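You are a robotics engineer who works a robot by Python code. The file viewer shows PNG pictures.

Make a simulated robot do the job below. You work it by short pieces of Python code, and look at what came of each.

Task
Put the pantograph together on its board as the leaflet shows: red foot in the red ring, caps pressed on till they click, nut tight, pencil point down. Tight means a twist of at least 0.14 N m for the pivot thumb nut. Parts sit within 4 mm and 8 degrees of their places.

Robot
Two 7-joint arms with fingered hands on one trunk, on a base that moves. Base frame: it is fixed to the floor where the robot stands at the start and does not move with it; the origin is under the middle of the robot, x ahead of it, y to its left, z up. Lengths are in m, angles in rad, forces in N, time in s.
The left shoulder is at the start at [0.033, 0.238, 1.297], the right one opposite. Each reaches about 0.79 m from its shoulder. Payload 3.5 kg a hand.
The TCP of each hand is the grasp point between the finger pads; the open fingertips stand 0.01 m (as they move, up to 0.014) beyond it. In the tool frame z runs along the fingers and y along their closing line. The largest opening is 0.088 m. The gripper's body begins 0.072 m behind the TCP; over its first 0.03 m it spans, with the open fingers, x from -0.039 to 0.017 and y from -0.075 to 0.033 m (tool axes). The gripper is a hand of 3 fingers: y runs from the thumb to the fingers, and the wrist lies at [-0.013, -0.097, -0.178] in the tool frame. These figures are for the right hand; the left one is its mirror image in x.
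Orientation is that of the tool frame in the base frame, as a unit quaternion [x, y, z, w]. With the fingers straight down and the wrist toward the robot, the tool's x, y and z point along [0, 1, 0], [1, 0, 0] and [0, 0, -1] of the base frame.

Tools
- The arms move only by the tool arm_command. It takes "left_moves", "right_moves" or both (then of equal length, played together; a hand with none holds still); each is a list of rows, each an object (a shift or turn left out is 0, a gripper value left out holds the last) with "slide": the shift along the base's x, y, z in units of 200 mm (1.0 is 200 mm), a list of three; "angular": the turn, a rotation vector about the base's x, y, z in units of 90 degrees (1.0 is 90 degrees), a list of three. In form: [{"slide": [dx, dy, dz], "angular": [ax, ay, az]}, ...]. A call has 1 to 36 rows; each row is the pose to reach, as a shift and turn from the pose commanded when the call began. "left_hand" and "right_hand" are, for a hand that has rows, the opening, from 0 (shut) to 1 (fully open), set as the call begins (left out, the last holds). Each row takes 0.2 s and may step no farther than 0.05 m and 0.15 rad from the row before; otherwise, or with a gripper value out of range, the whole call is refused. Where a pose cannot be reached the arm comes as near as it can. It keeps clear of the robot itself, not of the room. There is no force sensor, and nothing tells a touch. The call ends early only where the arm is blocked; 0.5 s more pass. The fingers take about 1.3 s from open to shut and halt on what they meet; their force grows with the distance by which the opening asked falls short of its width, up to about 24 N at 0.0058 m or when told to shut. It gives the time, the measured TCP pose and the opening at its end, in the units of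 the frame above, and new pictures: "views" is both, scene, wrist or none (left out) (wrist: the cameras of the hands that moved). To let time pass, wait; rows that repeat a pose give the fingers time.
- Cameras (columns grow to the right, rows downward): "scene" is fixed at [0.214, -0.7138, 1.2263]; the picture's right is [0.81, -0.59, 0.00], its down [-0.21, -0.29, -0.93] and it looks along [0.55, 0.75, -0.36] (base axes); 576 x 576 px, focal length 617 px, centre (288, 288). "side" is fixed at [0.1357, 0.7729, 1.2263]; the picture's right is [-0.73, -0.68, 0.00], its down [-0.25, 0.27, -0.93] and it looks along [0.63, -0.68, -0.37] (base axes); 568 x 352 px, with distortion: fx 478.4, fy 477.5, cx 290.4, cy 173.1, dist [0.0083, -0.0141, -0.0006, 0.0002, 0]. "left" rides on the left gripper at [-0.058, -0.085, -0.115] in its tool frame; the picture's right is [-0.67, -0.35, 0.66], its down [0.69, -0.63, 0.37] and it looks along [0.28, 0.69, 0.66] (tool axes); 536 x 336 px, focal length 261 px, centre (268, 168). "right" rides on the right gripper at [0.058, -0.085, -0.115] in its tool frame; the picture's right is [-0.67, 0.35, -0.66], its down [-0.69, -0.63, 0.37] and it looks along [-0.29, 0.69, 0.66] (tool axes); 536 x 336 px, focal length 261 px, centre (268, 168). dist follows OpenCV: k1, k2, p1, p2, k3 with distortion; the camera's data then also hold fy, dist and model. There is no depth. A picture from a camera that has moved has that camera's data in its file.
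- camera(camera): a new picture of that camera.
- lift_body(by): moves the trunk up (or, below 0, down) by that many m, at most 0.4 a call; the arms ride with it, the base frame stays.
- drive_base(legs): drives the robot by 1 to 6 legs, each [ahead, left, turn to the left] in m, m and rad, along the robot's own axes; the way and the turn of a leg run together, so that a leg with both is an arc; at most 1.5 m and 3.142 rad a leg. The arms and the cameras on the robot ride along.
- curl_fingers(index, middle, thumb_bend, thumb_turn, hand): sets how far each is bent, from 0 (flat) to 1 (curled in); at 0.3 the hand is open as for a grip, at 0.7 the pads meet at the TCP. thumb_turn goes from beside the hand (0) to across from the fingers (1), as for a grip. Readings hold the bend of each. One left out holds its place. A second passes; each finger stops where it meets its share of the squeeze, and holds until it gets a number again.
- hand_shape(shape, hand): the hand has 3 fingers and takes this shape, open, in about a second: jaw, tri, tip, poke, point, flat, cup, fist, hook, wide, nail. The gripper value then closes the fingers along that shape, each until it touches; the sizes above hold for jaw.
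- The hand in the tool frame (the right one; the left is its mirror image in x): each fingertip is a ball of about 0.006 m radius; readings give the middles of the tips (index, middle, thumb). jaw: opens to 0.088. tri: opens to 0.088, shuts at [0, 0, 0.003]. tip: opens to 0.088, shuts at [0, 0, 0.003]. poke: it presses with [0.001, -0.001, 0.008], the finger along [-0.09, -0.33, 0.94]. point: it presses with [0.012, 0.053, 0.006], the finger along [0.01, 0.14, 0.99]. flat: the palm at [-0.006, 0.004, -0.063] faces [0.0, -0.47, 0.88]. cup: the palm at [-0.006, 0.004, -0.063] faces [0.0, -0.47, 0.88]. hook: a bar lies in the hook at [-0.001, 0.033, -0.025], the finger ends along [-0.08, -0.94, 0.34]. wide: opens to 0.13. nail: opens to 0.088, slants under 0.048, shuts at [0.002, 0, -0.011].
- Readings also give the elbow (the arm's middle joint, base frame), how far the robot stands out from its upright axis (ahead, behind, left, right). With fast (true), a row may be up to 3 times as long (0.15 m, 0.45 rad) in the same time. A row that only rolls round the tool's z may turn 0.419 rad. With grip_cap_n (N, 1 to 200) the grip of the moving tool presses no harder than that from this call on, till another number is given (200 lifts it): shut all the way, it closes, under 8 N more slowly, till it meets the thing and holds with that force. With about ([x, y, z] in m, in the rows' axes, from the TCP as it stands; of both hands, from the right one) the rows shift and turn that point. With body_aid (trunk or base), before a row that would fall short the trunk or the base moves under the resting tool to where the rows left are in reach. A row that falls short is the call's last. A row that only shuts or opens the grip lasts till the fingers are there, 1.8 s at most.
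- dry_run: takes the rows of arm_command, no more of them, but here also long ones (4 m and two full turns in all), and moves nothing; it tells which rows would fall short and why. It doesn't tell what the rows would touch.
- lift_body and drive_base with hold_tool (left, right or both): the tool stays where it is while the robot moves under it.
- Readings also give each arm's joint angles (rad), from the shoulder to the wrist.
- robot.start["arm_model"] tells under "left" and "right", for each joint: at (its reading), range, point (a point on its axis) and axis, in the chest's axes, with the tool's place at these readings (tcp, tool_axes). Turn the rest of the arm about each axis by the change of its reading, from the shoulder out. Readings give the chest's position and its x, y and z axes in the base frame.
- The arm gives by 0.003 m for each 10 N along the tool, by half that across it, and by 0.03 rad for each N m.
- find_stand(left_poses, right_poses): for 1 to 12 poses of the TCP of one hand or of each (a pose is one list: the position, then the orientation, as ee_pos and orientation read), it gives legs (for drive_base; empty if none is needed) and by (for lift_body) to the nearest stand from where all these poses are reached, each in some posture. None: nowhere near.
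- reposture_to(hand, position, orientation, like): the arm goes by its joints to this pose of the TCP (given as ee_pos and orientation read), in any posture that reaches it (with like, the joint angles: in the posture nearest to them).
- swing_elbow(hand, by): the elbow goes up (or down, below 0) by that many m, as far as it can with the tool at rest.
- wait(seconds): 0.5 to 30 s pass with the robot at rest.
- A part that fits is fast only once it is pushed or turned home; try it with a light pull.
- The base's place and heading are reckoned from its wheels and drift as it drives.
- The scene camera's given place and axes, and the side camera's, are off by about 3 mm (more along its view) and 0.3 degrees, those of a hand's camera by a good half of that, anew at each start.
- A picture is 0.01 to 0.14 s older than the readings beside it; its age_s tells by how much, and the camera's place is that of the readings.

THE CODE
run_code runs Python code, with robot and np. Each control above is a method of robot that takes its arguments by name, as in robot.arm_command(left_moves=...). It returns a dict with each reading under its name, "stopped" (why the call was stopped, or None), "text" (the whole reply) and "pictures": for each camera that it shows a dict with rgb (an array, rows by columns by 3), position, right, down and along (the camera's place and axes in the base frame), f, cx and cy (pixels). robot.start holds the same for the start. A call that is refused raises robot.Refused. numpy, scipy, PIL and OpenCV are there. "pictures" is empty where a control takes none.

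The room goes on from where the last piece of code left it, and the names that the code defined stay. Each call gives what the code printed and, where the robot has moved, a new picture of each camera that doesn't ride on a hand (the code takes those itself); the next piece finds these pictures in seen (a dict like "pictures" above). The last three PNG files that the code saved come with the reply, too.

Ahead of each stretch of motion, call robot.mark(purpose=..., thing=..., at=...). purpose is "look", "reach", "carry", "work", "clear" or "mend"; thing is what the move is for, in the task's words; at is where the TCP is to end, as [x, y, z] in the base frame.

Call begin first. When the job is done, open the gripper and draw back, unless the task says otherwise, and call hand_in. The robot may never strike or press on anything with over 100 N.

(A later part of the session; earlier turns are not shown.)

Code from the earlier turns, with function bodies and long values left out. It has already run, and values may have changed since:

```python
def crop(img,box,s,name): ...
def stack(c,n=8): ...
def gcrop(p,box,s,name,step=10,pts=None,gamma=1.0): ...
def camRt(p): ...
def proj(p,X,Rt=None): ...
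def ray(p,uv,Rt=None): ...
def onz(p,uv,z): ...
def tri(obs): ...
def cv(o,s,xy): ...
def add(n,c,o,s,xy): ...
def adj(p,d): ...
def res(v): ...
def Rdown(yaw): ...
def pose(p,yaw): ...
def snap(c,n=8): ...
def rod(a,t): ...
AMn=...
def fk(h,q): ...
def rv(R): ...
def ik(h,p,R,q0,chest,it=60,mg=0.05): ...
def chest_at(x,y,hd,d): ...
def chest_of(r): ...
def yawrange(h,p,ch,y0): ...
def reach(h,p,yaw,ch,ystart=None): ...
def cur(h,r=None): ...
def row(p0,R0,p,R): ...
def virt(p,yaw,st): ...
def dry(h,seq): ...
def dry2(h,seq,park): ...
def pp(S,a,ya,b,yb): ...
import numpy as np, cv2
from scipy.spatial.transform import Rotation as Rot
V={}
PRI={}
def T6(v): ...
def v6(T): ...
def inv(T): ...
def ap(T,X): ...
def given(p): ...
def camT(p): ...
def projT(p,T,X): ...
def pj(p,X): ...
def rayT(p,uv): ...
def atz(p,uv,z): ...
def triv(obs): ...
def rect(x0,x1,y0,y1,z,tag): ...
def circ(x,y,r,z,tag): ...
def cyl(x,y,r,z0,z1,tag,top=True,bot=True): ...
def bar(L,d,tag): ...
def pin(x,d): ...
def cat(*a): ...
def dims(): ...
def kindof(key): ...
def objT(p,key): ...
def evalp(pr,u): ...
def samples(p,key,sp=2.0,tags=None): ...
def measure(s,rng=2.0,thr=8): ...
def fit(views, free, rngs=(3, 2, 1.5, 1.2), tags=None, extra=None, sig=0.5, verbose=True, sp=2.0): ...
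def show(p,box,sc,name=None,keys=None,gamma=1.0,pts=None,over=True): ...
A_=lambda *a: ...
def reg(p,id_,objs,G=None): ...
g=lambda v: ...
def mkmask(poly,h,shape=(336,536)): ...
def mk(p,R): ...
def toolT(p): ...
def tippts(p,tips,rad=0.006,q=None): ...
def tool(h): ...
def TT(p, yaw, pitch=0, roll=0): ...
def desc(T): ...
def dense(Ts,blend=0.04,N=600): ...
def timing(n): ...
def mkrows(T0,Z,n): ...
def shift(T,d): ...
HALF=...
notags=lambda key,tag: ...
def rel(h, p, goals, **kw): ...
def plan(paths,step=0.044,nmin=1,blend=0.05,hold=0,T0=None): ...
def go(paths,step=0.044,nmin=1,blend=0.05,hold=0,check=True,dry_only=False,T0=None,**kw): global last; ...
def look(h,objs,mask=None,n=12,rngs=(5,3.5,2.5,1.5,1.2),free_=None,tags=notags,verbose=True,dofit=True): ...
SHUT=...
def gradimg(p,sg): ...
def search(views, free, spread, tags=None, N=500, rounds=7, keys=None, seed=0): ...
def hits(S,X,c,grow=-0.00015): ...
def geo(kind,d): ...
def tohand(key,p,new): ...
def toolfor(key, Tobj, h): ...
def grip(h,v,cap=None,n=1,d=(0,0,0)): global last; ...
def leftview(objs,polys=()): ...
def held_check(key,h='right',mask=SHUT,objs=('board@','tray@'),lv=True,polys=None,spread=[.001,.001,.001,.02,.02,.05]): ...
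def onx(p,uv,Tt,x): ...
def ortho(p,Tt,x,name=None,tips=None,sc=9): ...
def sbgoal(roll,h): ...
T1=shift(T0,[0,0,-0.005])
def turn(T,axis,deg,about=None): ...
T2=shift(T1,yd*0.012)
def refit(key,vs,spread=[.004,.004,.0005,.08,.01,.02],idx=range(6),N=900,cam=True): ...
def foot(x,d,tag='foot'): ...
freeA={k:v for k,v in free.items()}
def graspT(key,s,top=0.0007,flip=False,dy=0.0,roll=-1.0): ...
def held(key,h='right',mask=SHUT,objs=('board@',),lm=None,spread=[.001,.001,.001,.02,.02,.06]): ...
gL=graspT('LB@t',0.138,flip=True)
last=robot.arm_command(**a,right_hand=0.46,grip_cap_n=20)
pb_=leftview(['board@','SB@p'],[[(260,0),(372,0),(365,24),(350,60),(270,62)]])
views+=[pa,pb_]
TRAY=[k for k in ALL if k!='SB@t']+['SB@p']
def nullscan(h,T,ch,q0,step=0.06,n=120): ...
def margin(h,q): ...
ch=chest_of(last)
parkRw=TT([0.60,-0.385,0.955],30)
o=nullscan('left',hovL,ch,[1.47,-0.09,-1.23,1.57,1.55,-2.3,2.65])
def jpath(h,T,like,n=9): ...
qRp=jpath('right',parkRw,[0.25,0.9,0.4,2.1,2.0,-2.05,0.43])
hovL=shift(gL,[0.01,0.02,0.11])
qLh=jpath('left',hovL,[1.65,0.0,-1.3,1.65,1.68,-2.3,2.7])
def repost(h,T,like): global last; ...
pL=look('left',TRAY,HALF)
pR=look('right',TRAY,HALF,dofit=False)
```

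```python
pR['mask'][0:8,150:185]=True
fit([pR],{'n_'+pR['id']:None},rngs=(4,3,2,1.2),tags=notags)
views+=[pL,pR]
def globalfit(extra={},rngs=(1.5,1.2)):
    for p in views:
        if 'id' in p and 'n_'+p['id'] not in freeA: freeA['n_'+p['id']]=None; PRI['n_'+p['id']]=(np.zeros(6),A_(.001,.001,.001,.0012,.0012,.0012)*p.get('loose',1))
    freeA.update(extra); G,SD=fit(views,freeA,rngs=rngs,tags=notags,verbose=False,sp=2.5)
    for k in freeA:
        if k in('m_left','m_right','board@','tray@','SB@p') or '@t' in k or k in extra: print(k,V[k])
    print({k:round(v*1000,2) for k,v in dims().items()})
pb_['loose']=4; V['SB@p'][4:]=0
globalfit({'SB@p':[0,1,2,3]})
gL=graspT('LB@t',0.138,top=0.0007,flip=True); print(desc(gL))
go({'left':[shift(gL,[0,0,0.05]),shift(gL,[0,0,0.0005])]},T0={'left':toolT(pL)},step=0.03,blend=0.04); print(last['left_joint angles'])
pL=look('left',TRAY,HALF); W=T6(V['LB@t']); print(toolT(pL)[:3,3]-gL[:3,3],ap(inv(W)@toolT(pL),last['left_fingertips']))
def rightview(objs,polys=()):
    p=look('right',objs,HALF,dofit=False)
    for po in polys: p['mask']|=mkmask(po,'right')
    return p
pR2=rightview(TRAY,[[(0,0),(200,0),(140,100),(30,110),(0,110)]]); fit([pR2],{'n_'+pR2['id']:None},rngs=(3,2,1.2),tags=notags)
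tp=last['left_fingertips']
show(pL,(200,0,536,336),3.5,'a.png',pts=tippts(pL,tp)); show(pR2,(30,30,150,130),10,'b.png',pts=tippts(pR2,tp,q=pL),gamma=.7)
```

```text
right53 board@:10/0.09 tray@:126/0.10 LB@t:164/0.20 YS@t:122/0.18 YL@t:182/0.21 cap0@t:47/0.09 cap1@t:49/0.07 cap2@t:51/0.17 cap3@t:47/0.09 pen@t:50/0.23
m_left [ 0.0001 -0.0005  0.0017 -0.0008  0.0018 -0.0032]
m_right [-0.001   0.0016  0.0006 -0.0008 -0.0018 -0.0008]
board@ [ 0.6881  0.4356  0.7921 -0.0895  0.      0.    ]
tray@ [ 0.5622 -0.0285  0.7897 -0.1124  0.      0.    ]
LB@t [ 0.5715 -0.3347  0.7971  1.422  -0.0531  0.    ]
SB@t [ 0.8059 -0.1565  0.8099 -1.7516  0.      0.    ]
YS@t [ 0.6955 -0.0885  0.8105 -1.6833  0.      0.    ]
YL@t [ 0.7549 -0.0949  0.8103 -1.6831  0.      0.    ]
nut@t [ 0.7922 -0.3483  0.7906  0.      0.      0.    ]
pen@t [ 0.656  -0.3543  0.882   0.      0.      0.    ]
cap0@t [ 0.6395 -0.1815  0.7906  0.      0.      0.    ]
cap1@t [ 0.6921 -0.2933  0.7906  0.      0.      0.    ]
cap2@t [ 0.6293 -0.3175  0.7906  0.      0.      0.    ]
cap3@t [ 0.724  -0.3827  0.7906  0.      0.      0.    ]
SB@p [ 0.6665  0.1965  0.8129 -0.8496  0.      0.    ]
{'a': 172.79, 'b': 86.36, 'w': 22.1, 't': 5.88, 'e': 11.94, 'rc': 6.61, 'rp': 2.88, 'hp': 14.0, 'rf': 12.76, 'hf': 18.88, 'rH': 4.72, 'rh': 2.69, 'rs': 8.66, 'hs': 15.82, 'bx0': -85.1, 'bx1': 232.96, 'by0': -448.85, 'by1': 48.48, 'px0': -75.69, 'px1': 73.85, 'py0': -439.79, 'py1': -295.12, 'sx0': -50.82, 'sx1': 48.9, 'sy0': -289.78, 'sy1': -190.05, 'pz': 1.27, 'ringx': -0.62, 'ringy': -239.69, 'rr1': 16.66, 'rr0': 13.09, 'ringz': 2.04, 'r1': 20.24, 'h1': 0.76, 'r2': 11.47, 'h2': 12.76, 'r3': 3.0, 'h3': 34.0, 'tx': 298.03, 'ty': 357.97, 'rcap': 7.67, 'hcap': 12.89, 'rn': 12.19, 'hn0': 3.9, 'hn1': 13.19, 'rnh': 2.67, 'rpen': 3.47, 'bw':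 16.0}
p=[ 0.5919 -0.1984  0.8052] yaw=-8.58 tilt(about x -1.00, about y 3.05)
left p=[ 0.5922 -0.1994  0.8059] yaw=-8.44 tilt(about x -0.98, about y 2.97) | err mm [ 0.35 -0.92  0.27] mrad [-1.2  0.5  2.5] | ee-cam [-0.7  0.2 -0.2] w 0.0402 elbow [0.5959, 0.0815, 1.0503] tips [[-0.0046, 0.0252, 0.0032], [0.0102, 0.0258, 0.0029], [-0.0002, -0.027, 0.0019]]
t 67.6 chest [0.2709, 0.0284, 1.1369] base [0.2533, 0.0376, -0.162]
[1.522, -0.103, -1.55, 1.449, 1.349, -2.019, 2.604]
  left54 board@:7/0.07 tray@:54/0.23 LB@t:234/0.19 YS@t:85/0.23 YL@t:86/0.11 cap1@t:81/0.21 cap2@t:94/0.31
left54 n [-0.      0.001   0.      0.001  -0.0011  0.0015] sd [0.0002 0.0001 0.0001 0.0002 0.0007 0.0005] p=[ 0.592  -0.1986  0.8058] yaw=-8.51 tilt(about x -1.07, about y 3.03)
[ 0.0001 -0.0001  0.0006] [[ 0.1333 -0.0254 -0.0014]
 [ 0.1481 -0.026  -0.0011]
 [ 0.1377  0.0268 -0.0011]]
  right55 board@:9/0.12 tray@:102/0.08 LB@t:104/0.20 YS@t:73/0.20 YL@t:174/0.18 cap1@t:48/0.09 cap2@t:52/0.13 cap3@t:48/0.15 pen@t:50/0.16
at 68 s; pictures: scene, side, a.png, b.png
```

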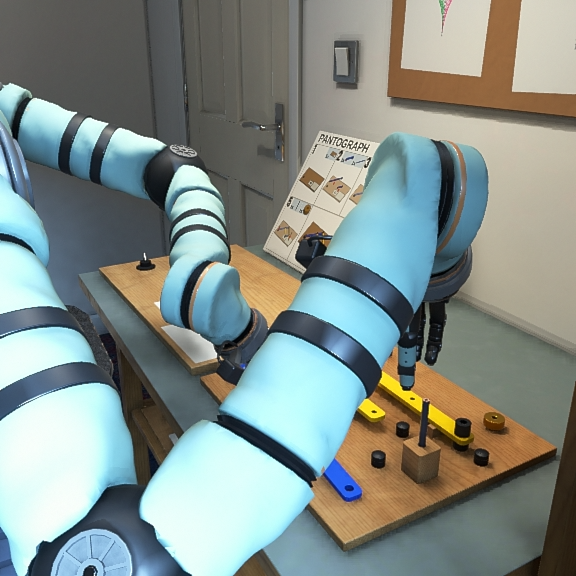

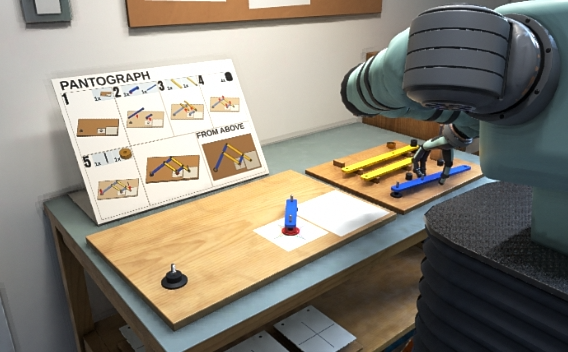

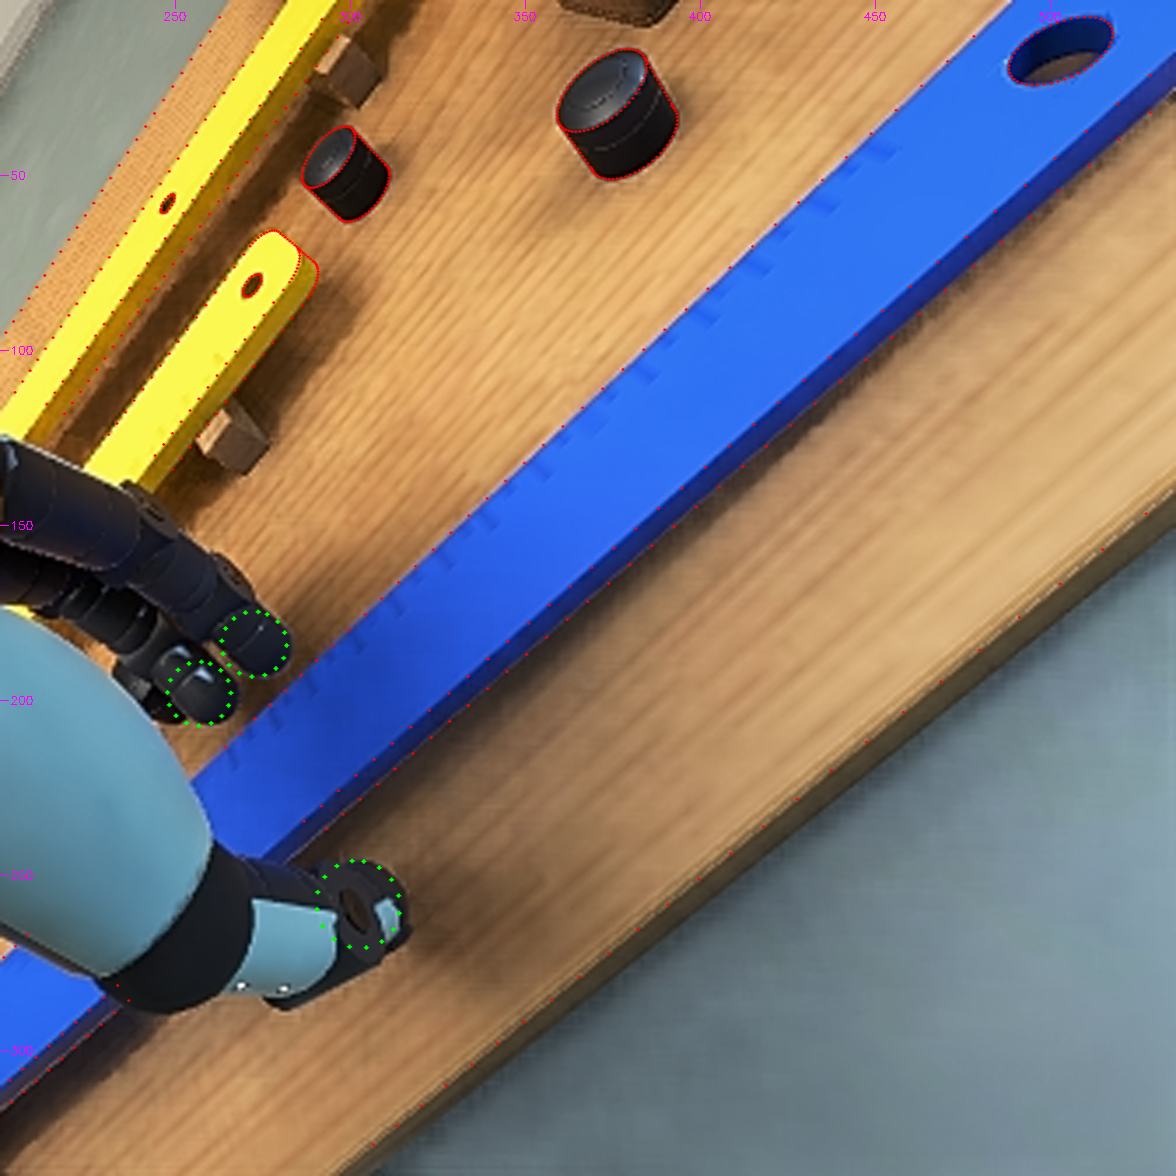

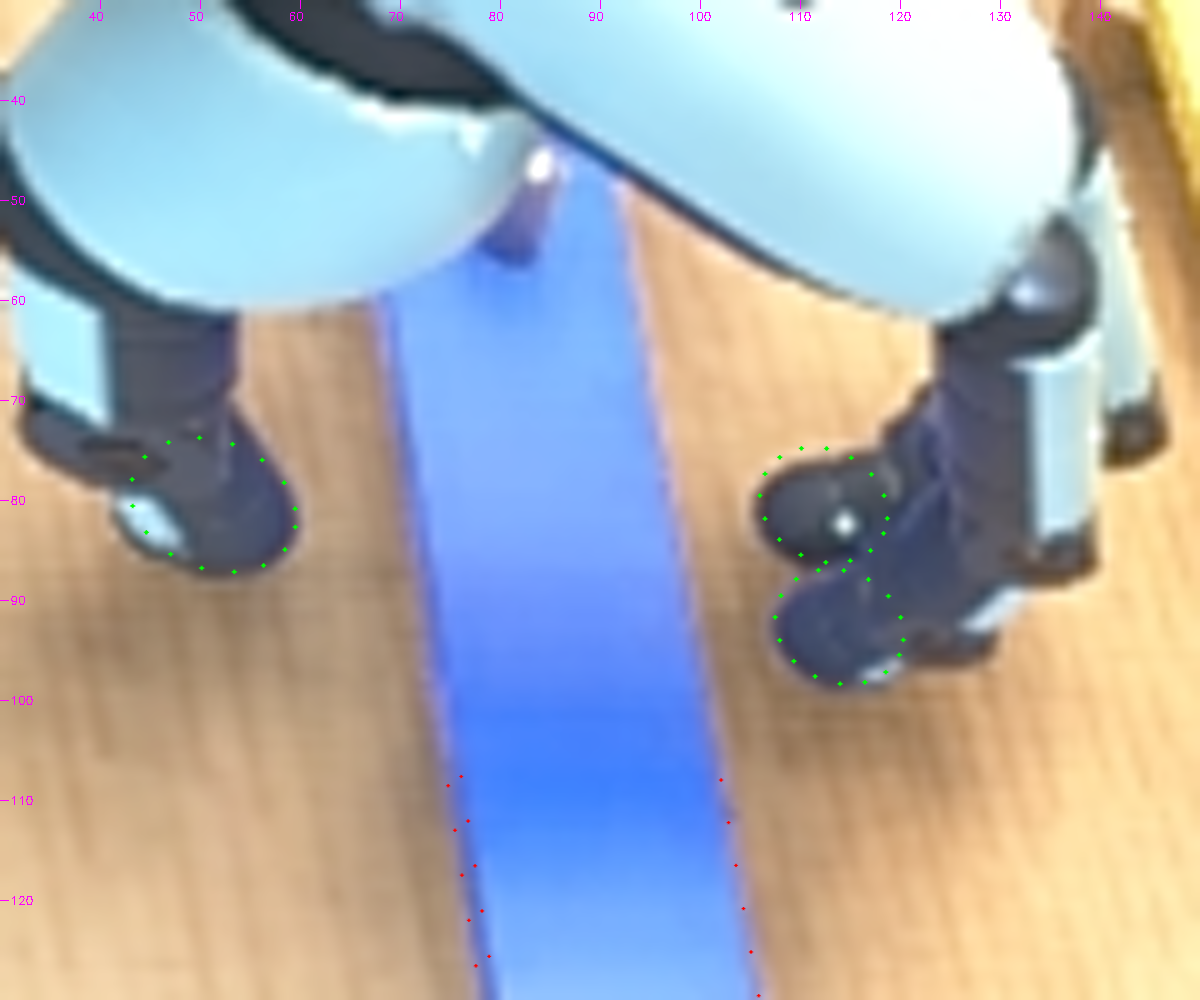

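```python
robot.mark(purpose='reach',thing='long blue bar',at=[0.592,-0.1986,0.804])
grip('left',0.21,cap=5,n=4,d=(0,0,-0.0017))
pL=look('left',TRAY,SHUT,dofit=False)
pR=rightview(TRAY)
print(SHUT,HALF)
fit([pL,pR],{'n_'+pL['id']:None,'n_'+pR['id']:None},rngs=(4,3,2,1.2),tags=lambda k,t:k!='LB@t' and t!='stud')
print(desc(toolT(pL)))
print(ap(inv(T6(V['LB@t']))@toolT(pL),last['left_fingertips']))
show(pL,(0,0,536,336),2,'a.png',pts=tippts(pL,last['left_fingertips']))
show(pR,(0,0,536,336),2,'b.png',pts=tippts(pR,last['left_fingertips'],q=pL))
```

```text
grip left 0.0215 [[-0.0042, 0.0151, 0.0038], [0.0087, 0.0169, 0.0043], [0.0, -0.0183, 0.002]] None t 68.8
[(536, 150), (478, 178), (400, 122), (350, 110), (330, 116), (290, 130), (262, 156), (243, 184), (245, 197), (256, 202), (258, 210), (268, 214), (250, 222), (228, 226), (222, 240), (228, 262), (250, 276), (290, 282), (310, 272), (366, 238), (385, 290), (425, 336), (536, 336)] [(536, 150), (478, 178), (400, 122), (350, 110), (330, 116), (294, 130), (268, 152), (249, 178), (250, 190), (263, 194), (264, 204), (278, 208), (270, 232), (255, 238), (228, 238), (216, 250), (216, 266), (240, 282), (270, 284), (290, 286), (310, 274), (366, 238), (385, 290), (425, 336), (536, 336)]
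  left56 board@:6/0.25 tray@:53/0.09 YS@t:87/0.24 YL@t:85/0.13 cap1@t:81/0.22 cap2@t:96/0.28
  right57 board@:10/0.14 tray@:128/0.09 YS@t:124/0.14 YL@t:185/0.18 cap0@t:21/0.62 cap1@t:49/0.11 cap2@t:52/0.13 cap3@t:48/0.15 pen@t:51/0.16
p=[ 0.5919 -0.1984  0.8044] yaw=-8.46 tilt(about x -1.01, about y 3.00)
[[ 0.1338 -0.0152 -0.0036]
 [ 0.1467 -0.017  -0.0041]
 [ 0.138   0.0183 -0.0024]]
at 69 s; pictures: scene, side, a.png, b.png
```

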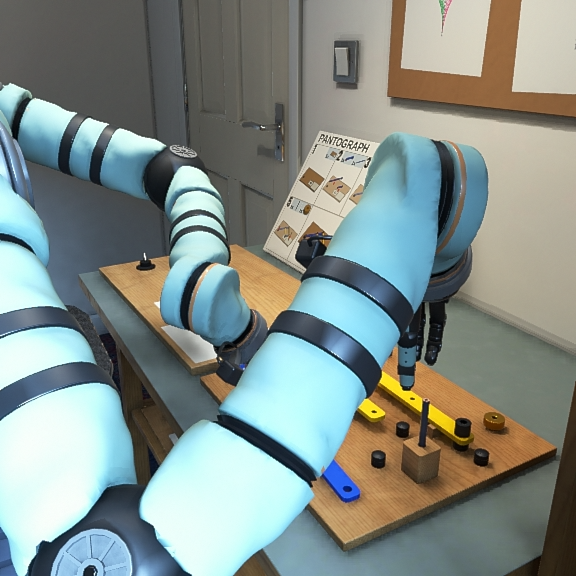

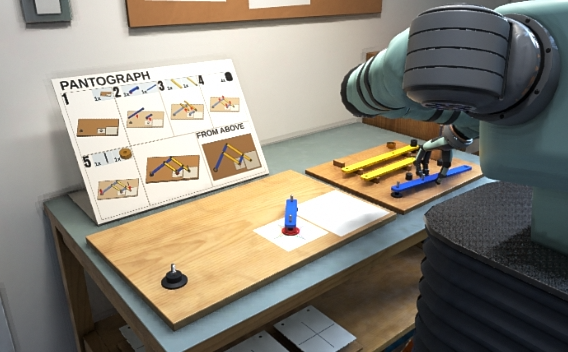

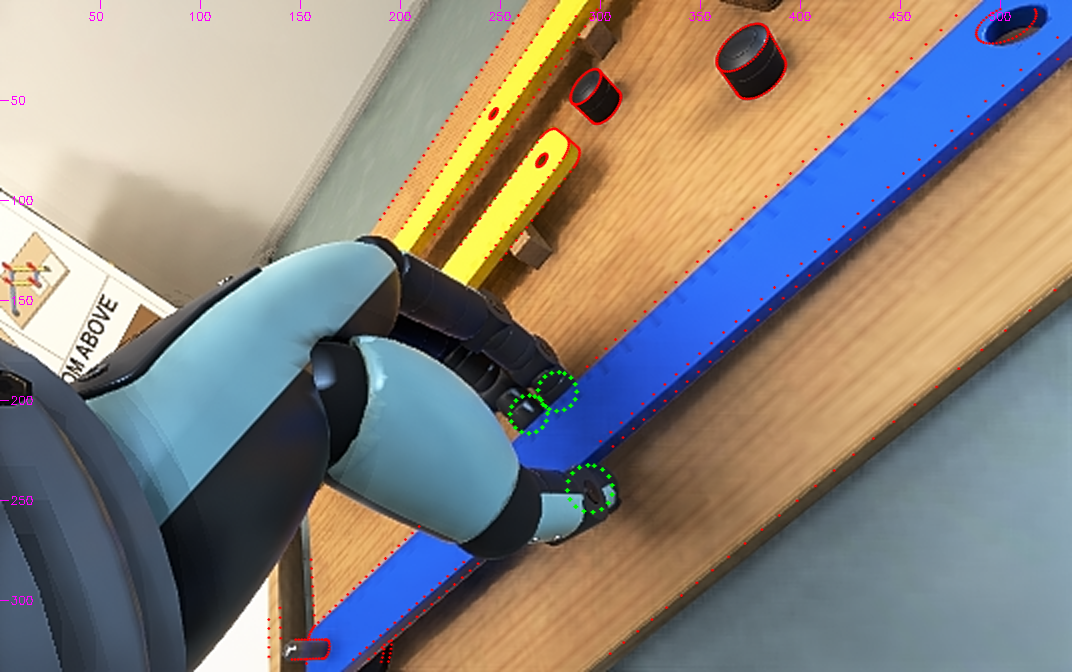

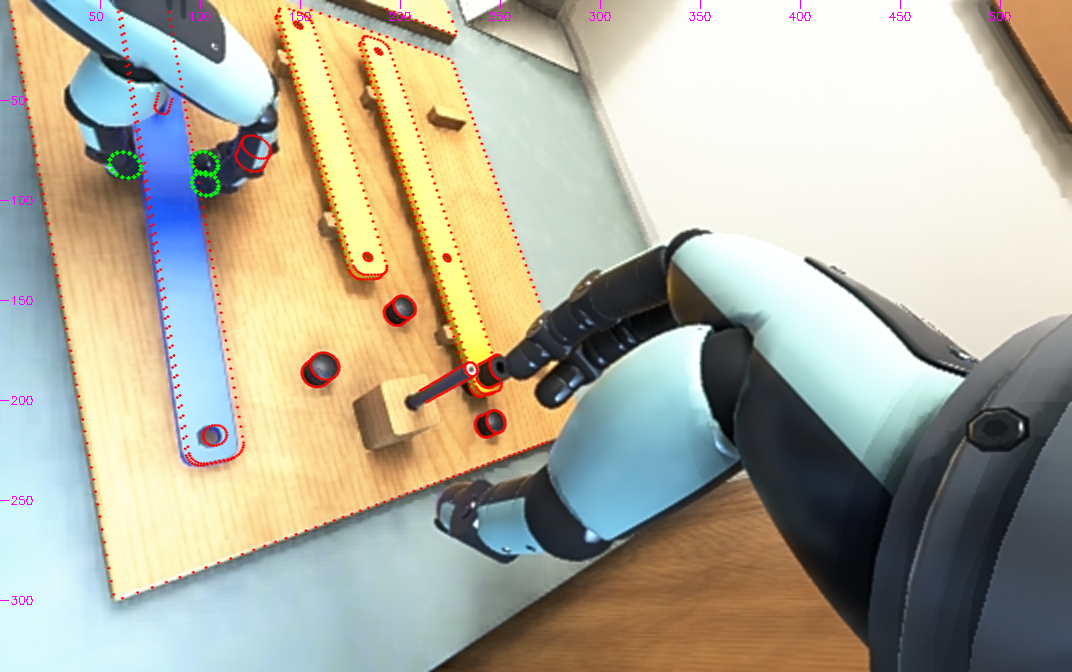

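```python
V['LB@g']=V['LB@t'].copy()
for p in (pL,pR): p['objs']=[('LB@g' if k=='LB@t' else k) for k in p['objs']] if 'objs' in p else None
print(pL.keys())
W=refit('LB@g',[pL,pR],spread=[.002,.002,.0005,.02,.005,.02],N=500,cam=False)
print(v6(W)-V['LB@t'])
print(ap(inv(W)@toolT(pL),last['left_fingertips']))
print(tohand('LB@g',pL,'LB@L'))
show(pL,(0,0,536,336),2,'a.png',pts=tippts(pL,last['left_fingertips']))
```

```text
dict_keys(['position', 'right', 'down', 'along', 'f', 'cx', 'cy', 'age_s', 'rgb', 'cam', 'rd', 'objs', 'id', 'mask', 'Tg'])
  left56 LB@g:217/0.12
  right57 LB@g:140/0.15
LB@g score 0.54 [ 0.5693 -0.3343  0.7973] [81.0927 -2.9896  0.8867] sd [0.0001 0.0001 0.0001 0.0005 0.0007 0.0037]
[-0.0022  0.0003  0.0002 -0.0066  0.001   0.0155]
[[ 0.1339 -0.0165 -0.0034]
 [ 0.1469 -0.0183 -0.0039]
 [ 0.1378  0.0169 -0.0027]]
[-0.0037 -0.1382  0.0014  1.56   -0.0003  0.0295]
at 69 s; pictures: a.png
```

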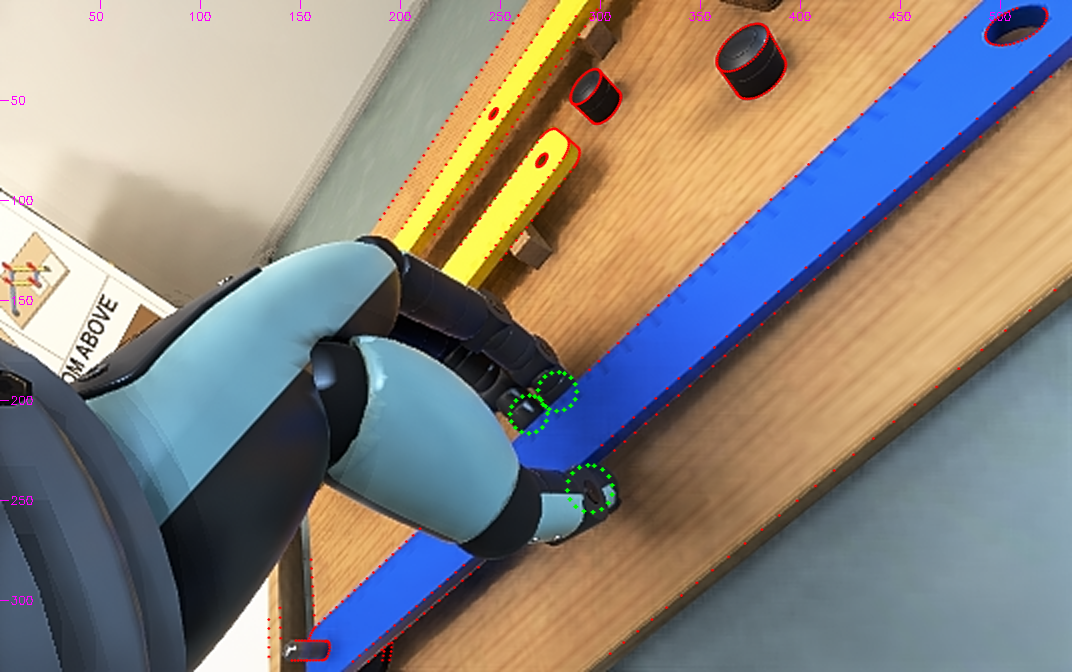

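```python
robot.mark(purpose='carry',thing='long blue bar',at=[0.778,0.331,0.85])
T0=toolT(pL)
go({'left':[shift(T0,[0,0,0.008])]},T0={'left':T0},nmin=3)
OT=[k for k in TRAY if k!='LB@t']
pL=look('left',OT+['LB@L'],SHUT,dofit=False)
pR=rightview(OT+['LB@L']); pR['with']={'left':pL}
old=V['LB@L'].copy()
W=refit('LB@L',[pL,pR],spread=[.001,.001,.001,.02,.03,.06],N=500)
d=V['LB@L']-old; print('in-hand change mm',np.round(d[:3]*1000,2),'deg',np.round(np.degrees(d[3:]),2),desc(toolT(pL))); print(ap(inv(W)@toolT(pL),last['left_fingertips']))
show(pL,(0,0,536,336),2,'a.png',pts=tippts(pL,last['left_fingertips']))
```

```text
left p=[ 0.5926 -0.1998  0.8117] yaw=-8.49 tilt(about x -0.96, about y 2.88) | err mm [ 0.71 -1.45 -0.69] mrad [-2.   1.3 -0.6] | ee-cam [-1.6  1.5  0.8] w 0.0189 elbow [0.6009, 0.0848, 1.0556] tips [[-0.0056, 0.0143, 0.0041], [0.0092, 0.0155, 0.0026], [0.0003, -0.0184, 0.0025]]
t 69.9 chest [0.271, 0.0284, 1.1369] base [0.2533, 0.0376, -0.162]
  left58 LB@L:211/0.10
  right59 LB@L:146/0.19
LB@L score 0.54 [ 0.5686 -0.3335  0.8066] [80.9354 -2.0985  0.7426] sd [0.0001 0.0001 0.0001 0.0005 0.0007 0.0037]
in-hand change mm [-1.08  0.09  1.61] deg [-0.13  0.85 -0.16] p=[ 0.5924 -0.1977  0.8119] yaw=-8.47 tilt(about x -1.01, about y 2.96)
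[[ 0.1326 -0.0165 -0.0034]
 [ 0.1473 -0.0175 -0.0017]
 [ 0.1381  0.0163 -0.0027]]
at 70 s; pictures: scene, side, a.png
```

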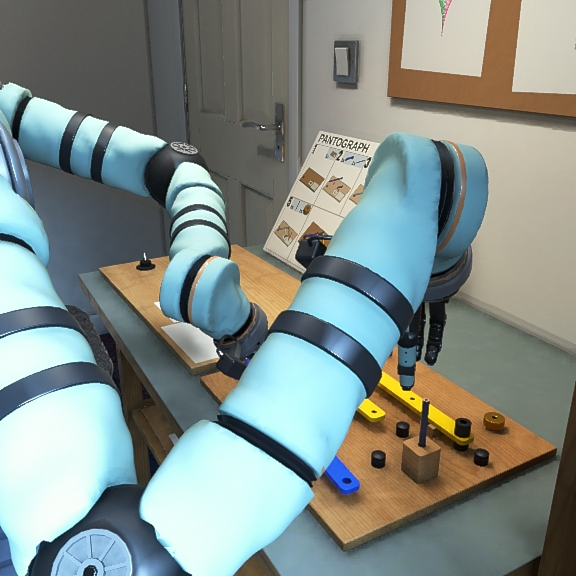

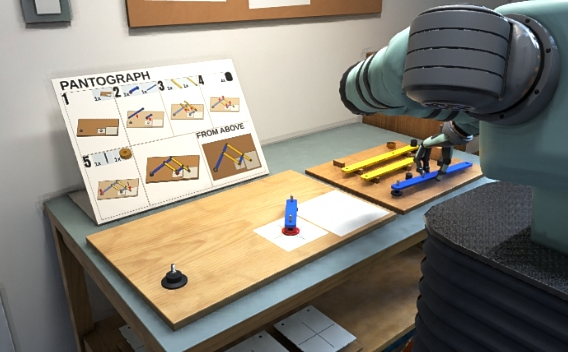

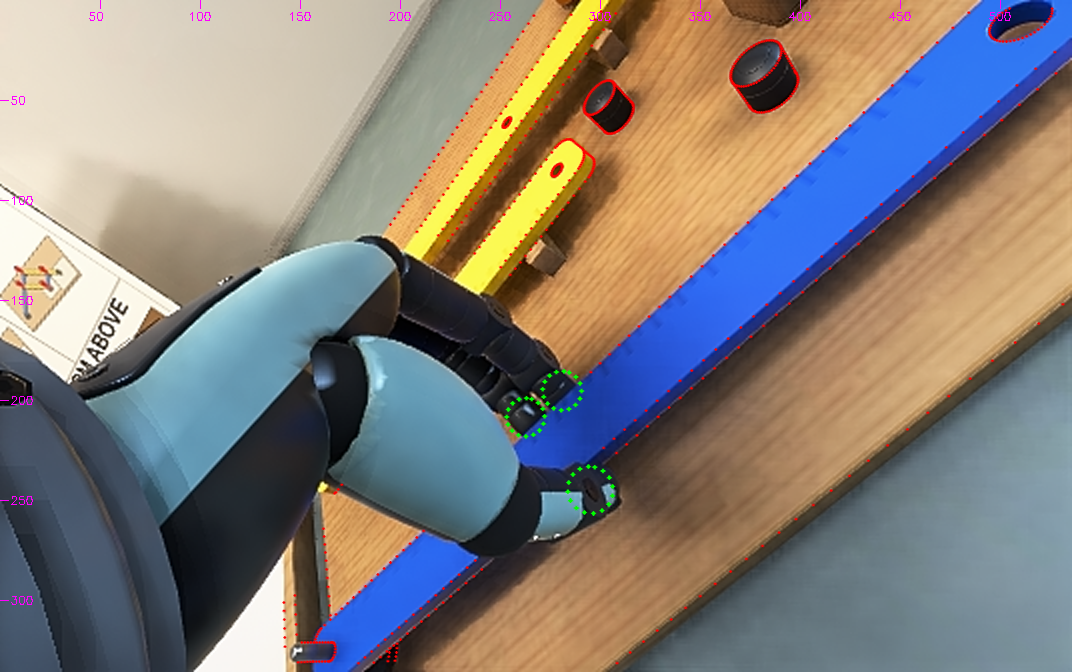

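```python
G_=T6(V['LB@goal'])
Th=toolfor('LB@L',shift(G_,[0,0,0.032]),'left'); print(desc(Th))
T0=toolT(pL)
w1=shift(T0,[0.01,0.005,0.045]); w2=TT([0.70,-0.09,0.885],-30); w3=TT([0.755,0.10,0.885],-80); w4=turn(shift(Th,[0,-0.035,0.03]),[0,0,1],8)
path=[w1,w2,w3,w4,Th]
go({'left':path},T0={'left':T0},dry_only=True,step=0.04)
```

```text
p=[0.7766 0.3296 0.8448] yaw=-138.54 tilt(about x -1.73, about y 0.85)
23 every row is in reach
at 70 s; pictures: scene, side
```

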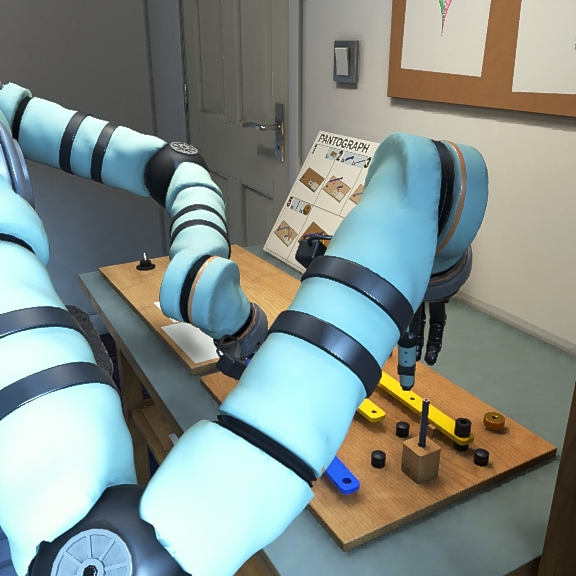

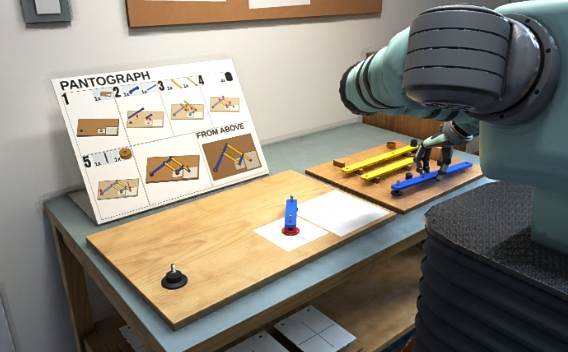

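```python
def simj(h,path,T0,n=25,blend=0.05):
    D=dense([T0]+list(path),blend)[0]
    q=np.array(last[h+'_joint angles']); chs=(np.array(last['chest position']),np.array(last['chest axes']).T)
    rg=AMn[h]['rg']
    return D,q,chs,rg
D,q,chs,rg=simj('left',path,T0); print(type(D), rg.T, np.round(ch[1]-chs[1],3), ch[0]-chs[0])
robot.mark(purpose='carry',thing='long blue bar',at=[float(v) for v in Th[:3,3]])
go({'left':path},T0={'left':T0},step=0.04)
print(last['left_joint angles'],[l for l in last['text'].split('\n') if 'reach' in l])
pL=look('left',['board@','SB@p','LB@L'],SHUT,dofit=False)
show(pL,(0,0,536,336),2,'a.png')
```

```text
<class 'numpy.ndarray'> [[-1.1519 -0.4014 -2.5656  0.0349 -2.8623 -2.8623 -3.002 ]
 [ 2.9671  2.5656  2.5656  2.5133  2.8623  2.8623  3.002 ]] [[ 0.     0.    -0.002]
 [-0.     0.     0.003]
 [ 0.003 -0.002  0.   ]] [-0.0005  0.0031  0.0007]
left p=[0.7785 0.3289 0.8448] yaw=-138.82 tilt(about x -1.86, about y 1.08) | err mm [ 1.88 -0.67  0.01] mrad [-4.6 -0.8 -4.8] | ee-cam [-0.7 -1.1 -0.5] w 0.0177 elbow [0.5865, 0.4542, 1.094] tips [[-0.0055, 0.013, 0.0041], [0.009, 0.0153, 0.0037], [0.0003, -0.0184, 0.0025]]
t 75.7 chest [0.2717, 0.032, 1.1357] base [0.2533, 0.0376, -0.162]
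[1.107, 1.185, -1.115, 1.145, 2.815, -2.037, -1.454] []
at 76 s; pictures: scene, side, a.png
```

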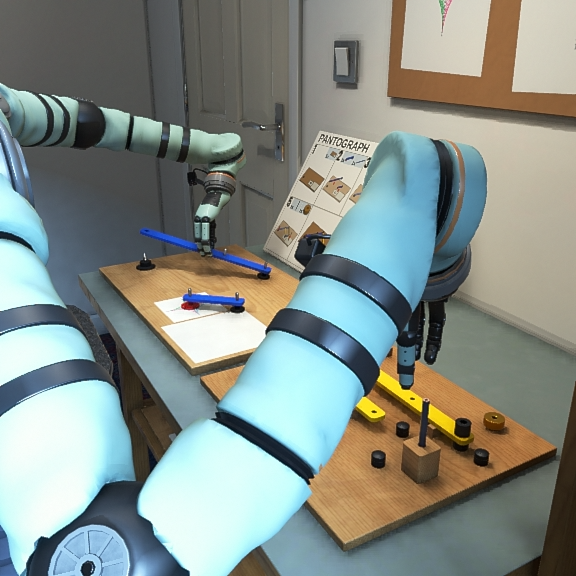

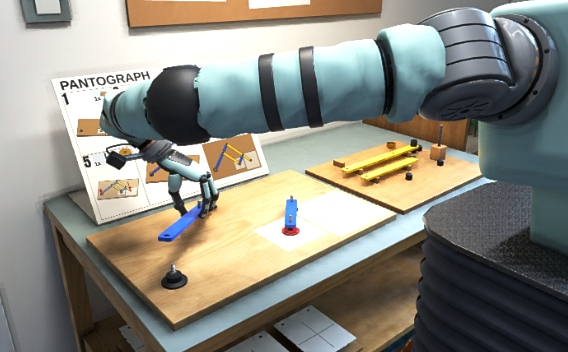

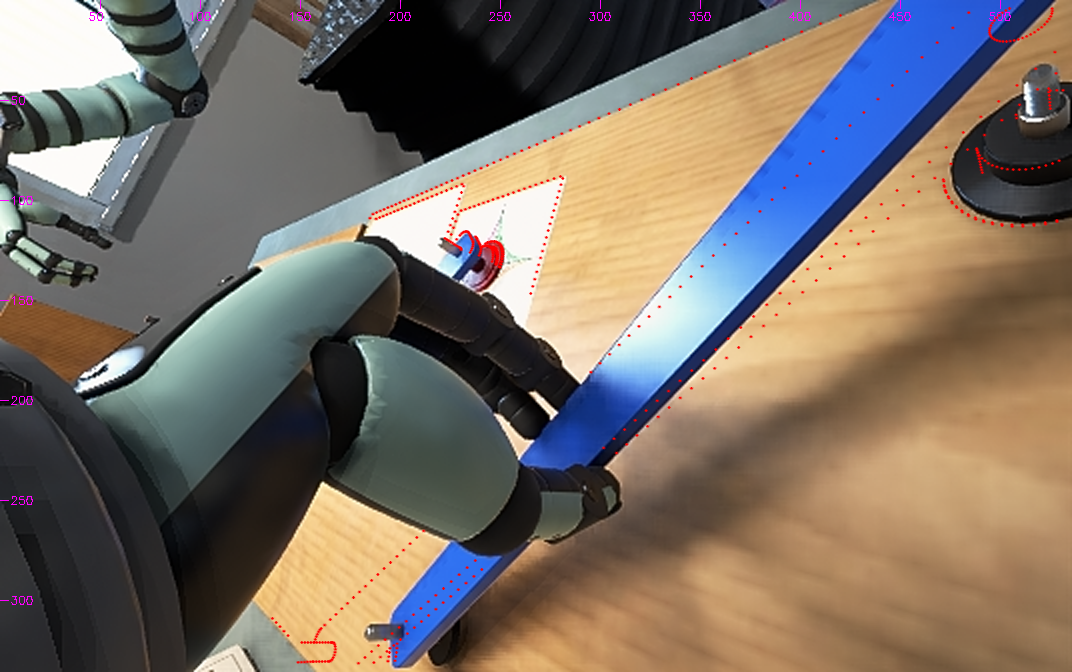

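```python
pS=snap('scene'); pD=snap('side')
print([ (v['cam'],v.get('id')) for v in views][:12], len(views))
print({k:v for k,v in views[0].items() if k not in('rgb','rd','mask')})
```

```text
(p, id_, objs, G=None)
[('scene', None), ('side', None), ('left', 'left0'), ('right', 'right0'), ('left', 'left1'), ('right', 'right1'), ('left', 'left2'), ('right', 'right2'), ('left', 'left3'), ('right', 'right3'), ('right', 'right5'), ('right', 'right7')] 36
{'position': array([ 0.214 , -0.7138,  1.2263]), 'right': array([ 0.8065, -0.5912,  0.    ]), 'down': array([-0.214 , -0.2919, -0.9322]), 'along': array([ 0.5512,  0.7518, -0.3619]), 'f': 617.2, 'cx': 288.0, 'cy': 288.0, 'age_s': 0.031, 'Rt': (array([[ 0.807 , -0.5906, -0.0018],
       [-0.2189, -0.2963, -0.9297],
       [ 0.5485,  0.7506, -0.3684]]), array([ 0.2127, -0.7145,  1.2271])), 'cam': 'scene', 'objs': ['board@', 'tray@', 'LB@t', 'SB@t', 'YS@t', 'YL@t', 'cap0@t', 'cap1@t', 'cap2@t', 'cap3@t', 'nut@t', 'pen@t'], 'Tg': array([[ 0.8065, -0.214 ,  0.5512,  0.214 ],
       [-0.5912, -0.2919,  0.7518, -0.7138],
       [ 0.    , -0.9322, -0.3619,  1.2263],
       [ 0.    ,  0.    ,  0.    ,  1.    ]])}
at 76 s; pictures: none, as the robot has not moved
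```

```python
for p in (pS,pD): reg(p,None,['board@','SB@p','LB@L']); p['with']={'left':pL}
fit([pL],{'n_'+pL['id']:None},rngs=(4,3,2,1.2),tags=lambda k,t:k!='LB@L' and t!='stud')
print(desc(toolT(pL)))
old=V['LB@L'].copy()
# rotate about the grip line by an initial guess
Tb=T6(old); c=ap(Tb,[0.139,0,-0.003]); Tn=turn(Tb,Tb[:3,1],8.5,about=c); V['LB@L']=v6(Tn)
W=refit('LB@L',[pL,pS,pD],spread=[.002,.002,.004,.02,.04,.06],N=900,cam=False)
d=V['LB@L']-old; print('in-hand change mm',np.round(d[:3]*1000,2),'deg',np.round(np.degrees(d[3:]),2),desc(toolT(pL))); print(ap(inv(W)@toolT(pL),last['left_fingertips']))
print('foot bottom',ap(W,[0.2592,0,-0.0207]))
show(pL,(0,0,536,336),2,'a.png',pts=tippts(pL,last['left_fingertips']))
show(pS,(120,200,300,330),6,'b.png')
show(pD,(140,170,320,300),6,'c.png')
```

```text
left60 board@:214/0.24 SB@p:58/0.50
p=[0.7781 0.3267 0.8448] yaw=-139.01 tilt(about x -1.92, about y 1.04)
  left60 LB@L:212/0.18
  scene LB@L:163/0.30
  side LB@L:146/0.22
LB@L score 0.52 [0.6971 0.4341 0.8704] [-52.4228  12.3024   2.6185] sd [0.0001 0.0001 0.0001 0.0005 0.0005 0.0036]
in-hand change mm [-4.96  4.18 26.51] deg [-2.42 12.57  2.81] p=[0.7781 0.3267 0.8448] yaw=-139.01 tilt(about x -1.92, about y 1.04)
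[[ 0.1332 -0.0148 -0.0004]
 [ 0.1473 -0.016   0.0035]
 [ 0.1368  0.017  -0.0004]]
foot bottom [0.8496 0.2374 0.795 ]
at 76 s; pictures: a.png, b.png, c.png
```

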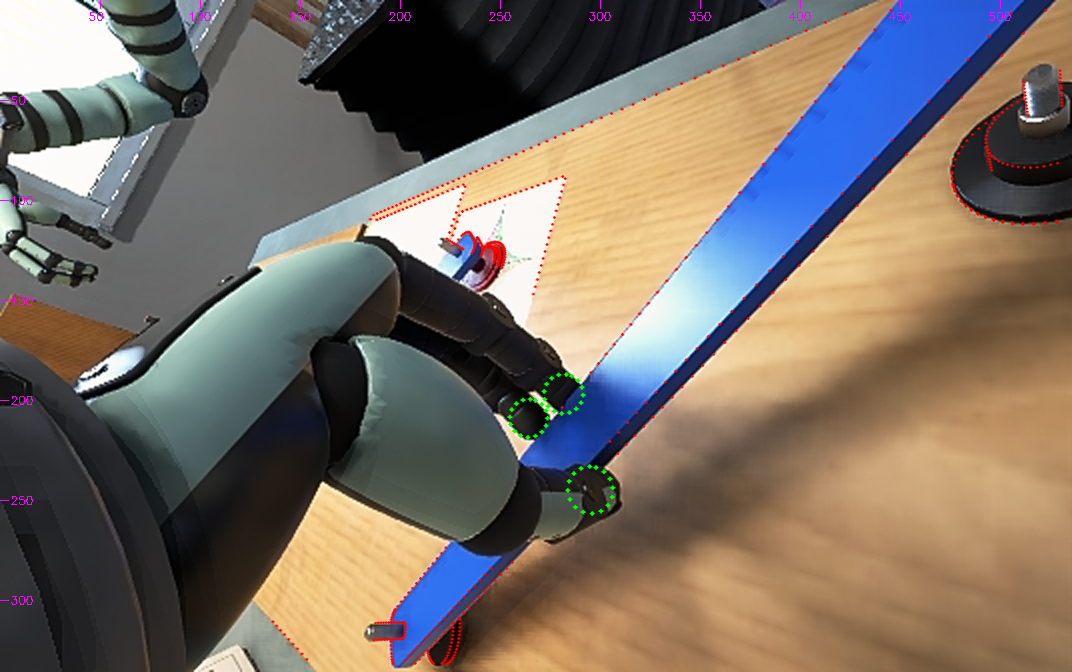

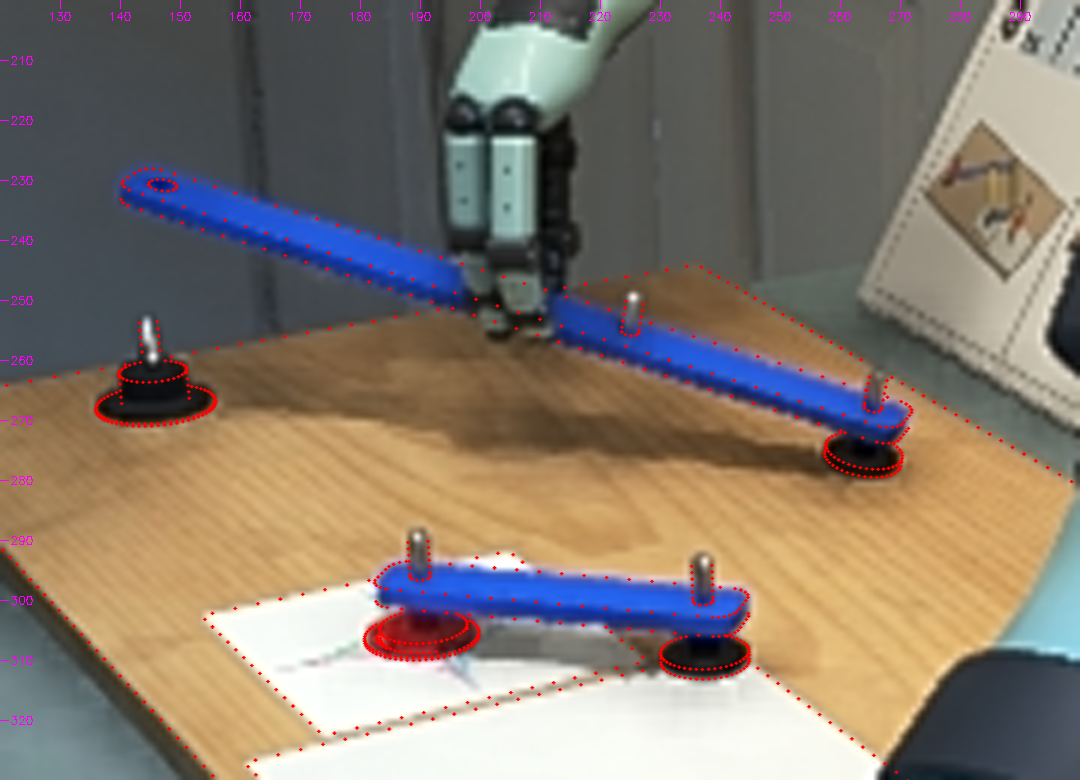

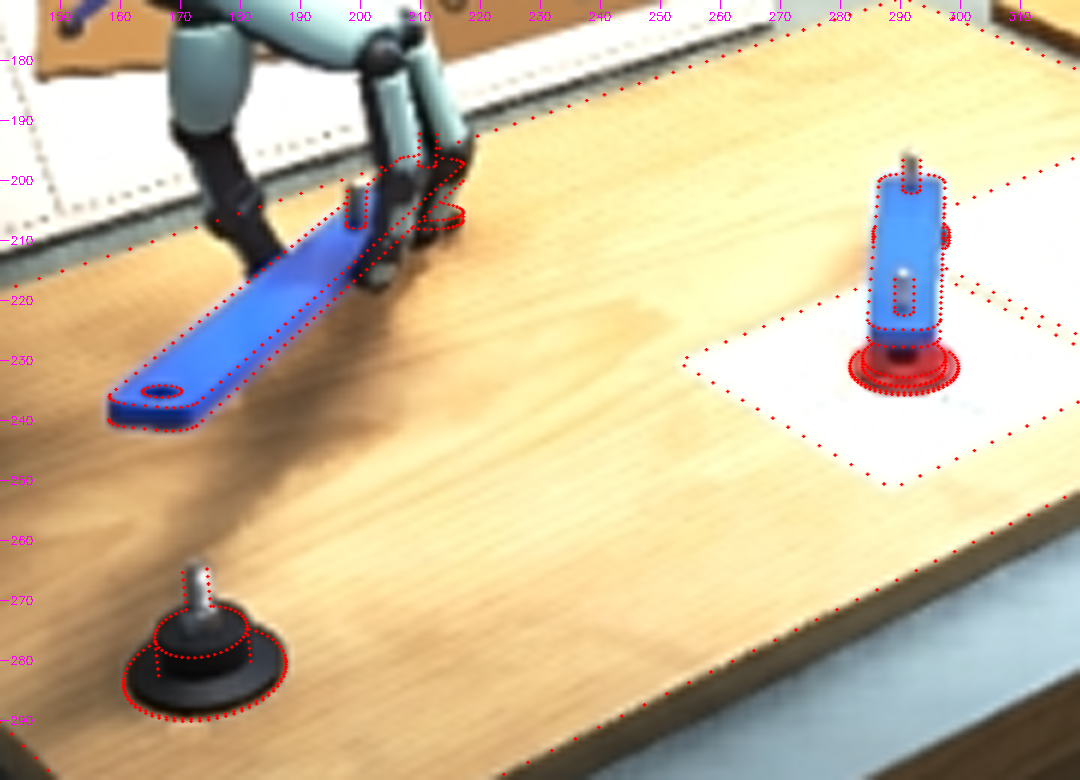

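```python
Tb=T6(V['board@'])
def circ(c,r,n=40): return [np.array(c)+r*np.array([np.cos(u),np.sin(u),0]) for u in np.linspace(0,6.28,n)]
O=Tb[:3,3]
pts=[pj(pL,x) for x in circ(O+[0,0,0.0145],0.0115,60)+circ(O+[0,0,0.0205],0.0043,24)+circ(O+[0,0,0.034],0.003,16)]
show(pL,(466,20,536,120),10,'a.png',over=False,gamma=0.7)
show(pL,(466,20,536,120),10,'b.png',over=False,pts=pts,gamma=0.7)
print(V['d_h2'],V['d_h3'],V['d_r3'])
```

```text
[0.0128] [0.034] [0.003]
at 76 s; pictures: a.png, b.png
```

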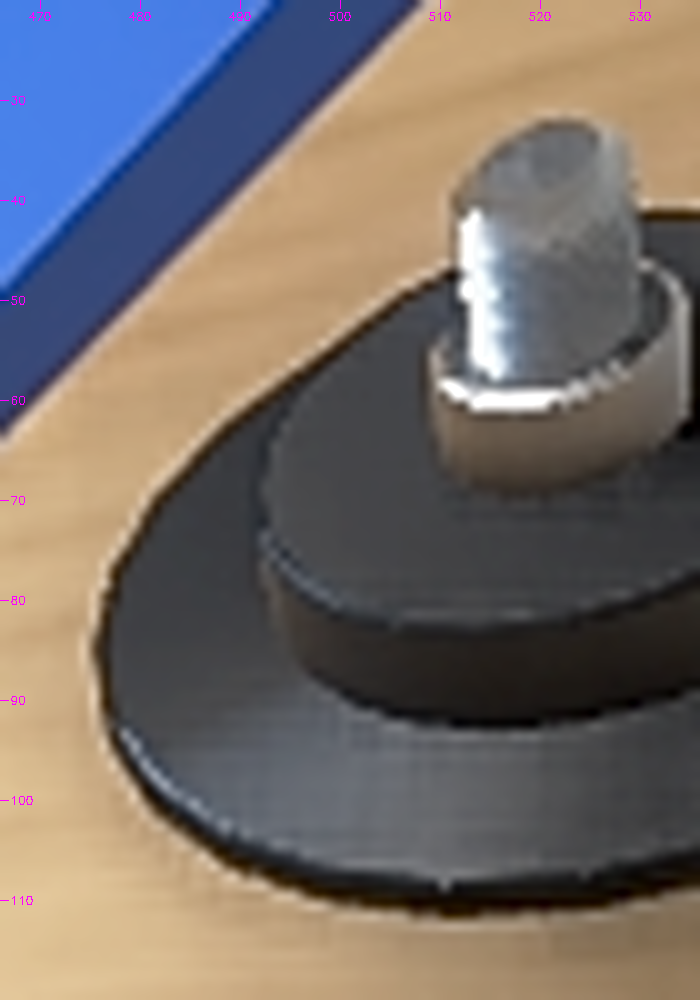

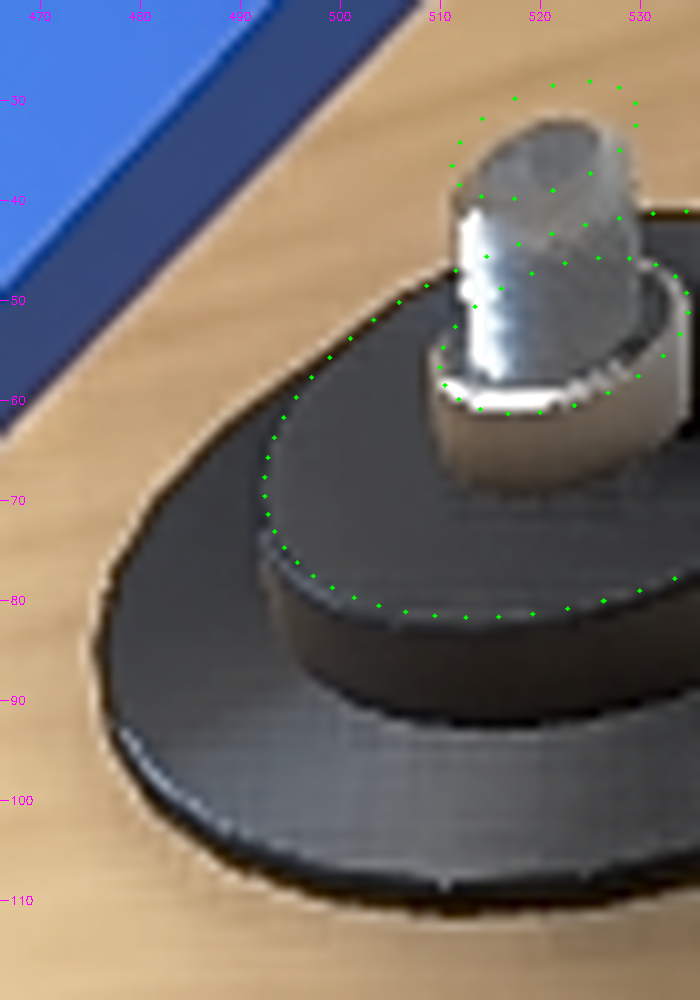

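```python
V['d_h2'][:]=0.0145; V['d_r2'][:]=0.0118; V['d_h3'][:]=0.0335
fit([pL],{'n_'+pL['id']:None},rngs=(2,1.5,1.2),tags=lambda k,t:k!='LB@L' and t!='stud')
W=refit('LB@L',[pL,pS,pD],spread=[.0005,.0005,.0005,.004,.004,.01],N=300,cam=False)
F=ap(W,[0.2592,0,-0.0207]); yawF=np.arctan2(F[1]-O[1],F[0]-O[0]); print(F,np.degrees(yawF),desc(toolT(pL)))
def LBpose(pitch,yaw,roll=0.0,dz=0.0,at=None):
    B=T6(np.array([0,0,0,yaw,np.radians(pitch),np.radians(roll)]))
    at=O if at is None else at
    h=ap(B,[0,0,-0.004]); f=ap(B,[0.2592,0,-0.0207]); tilt=np.arccos(B[2,2])
    B[:3,3]=[at[0]-h[0],at[1]-h[1],0.7921+0.0128*np.sin(tilt)-f[2]+dz]; return B
B1=LBpose(4.9,yawF,0.8); B2=LBpose(0,yawF); print(v6(B1),v6(B2))
T0=toolT(pL); T1=toolfor('LB@L',B1,'left'); T2=toolfor('LB@L',B2,'left'); print(desc(T1)); print(desc(T2))
go({'left':[T1,T2]},T0={'left':T0},dry_only=True,nmin=10)
chs=(np.array(last['chest position']),np.array(last['chest axes']).T)
for T in (T0,T1,T2): print(np.round(ik('left',T[:3,3],T[:3,:3],last['left_joint angles'],chs)[0],2))
```

```text
Traceback (most recent call last):
  File "code81", line 2, in <module>
    fit([pL],{'n_'+pL['id']:None},rngs=(2,1.5,1.2),tags=lambda k,t:k!='LB@L' and t!='stud')
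    ~~~^^^^^^^^^^^^^^^^^^^^^^^^^^^^^^^^^^^^^^^^^^^^^^^^^^^^^^^^^^^^^^^^^^^^^^^^^^^^^^^^^^^^
TypeError: circ() takes from 2 to 3 positional arguments but 5 were given
at 76 s; pictures: none, as the robot has not moved
```

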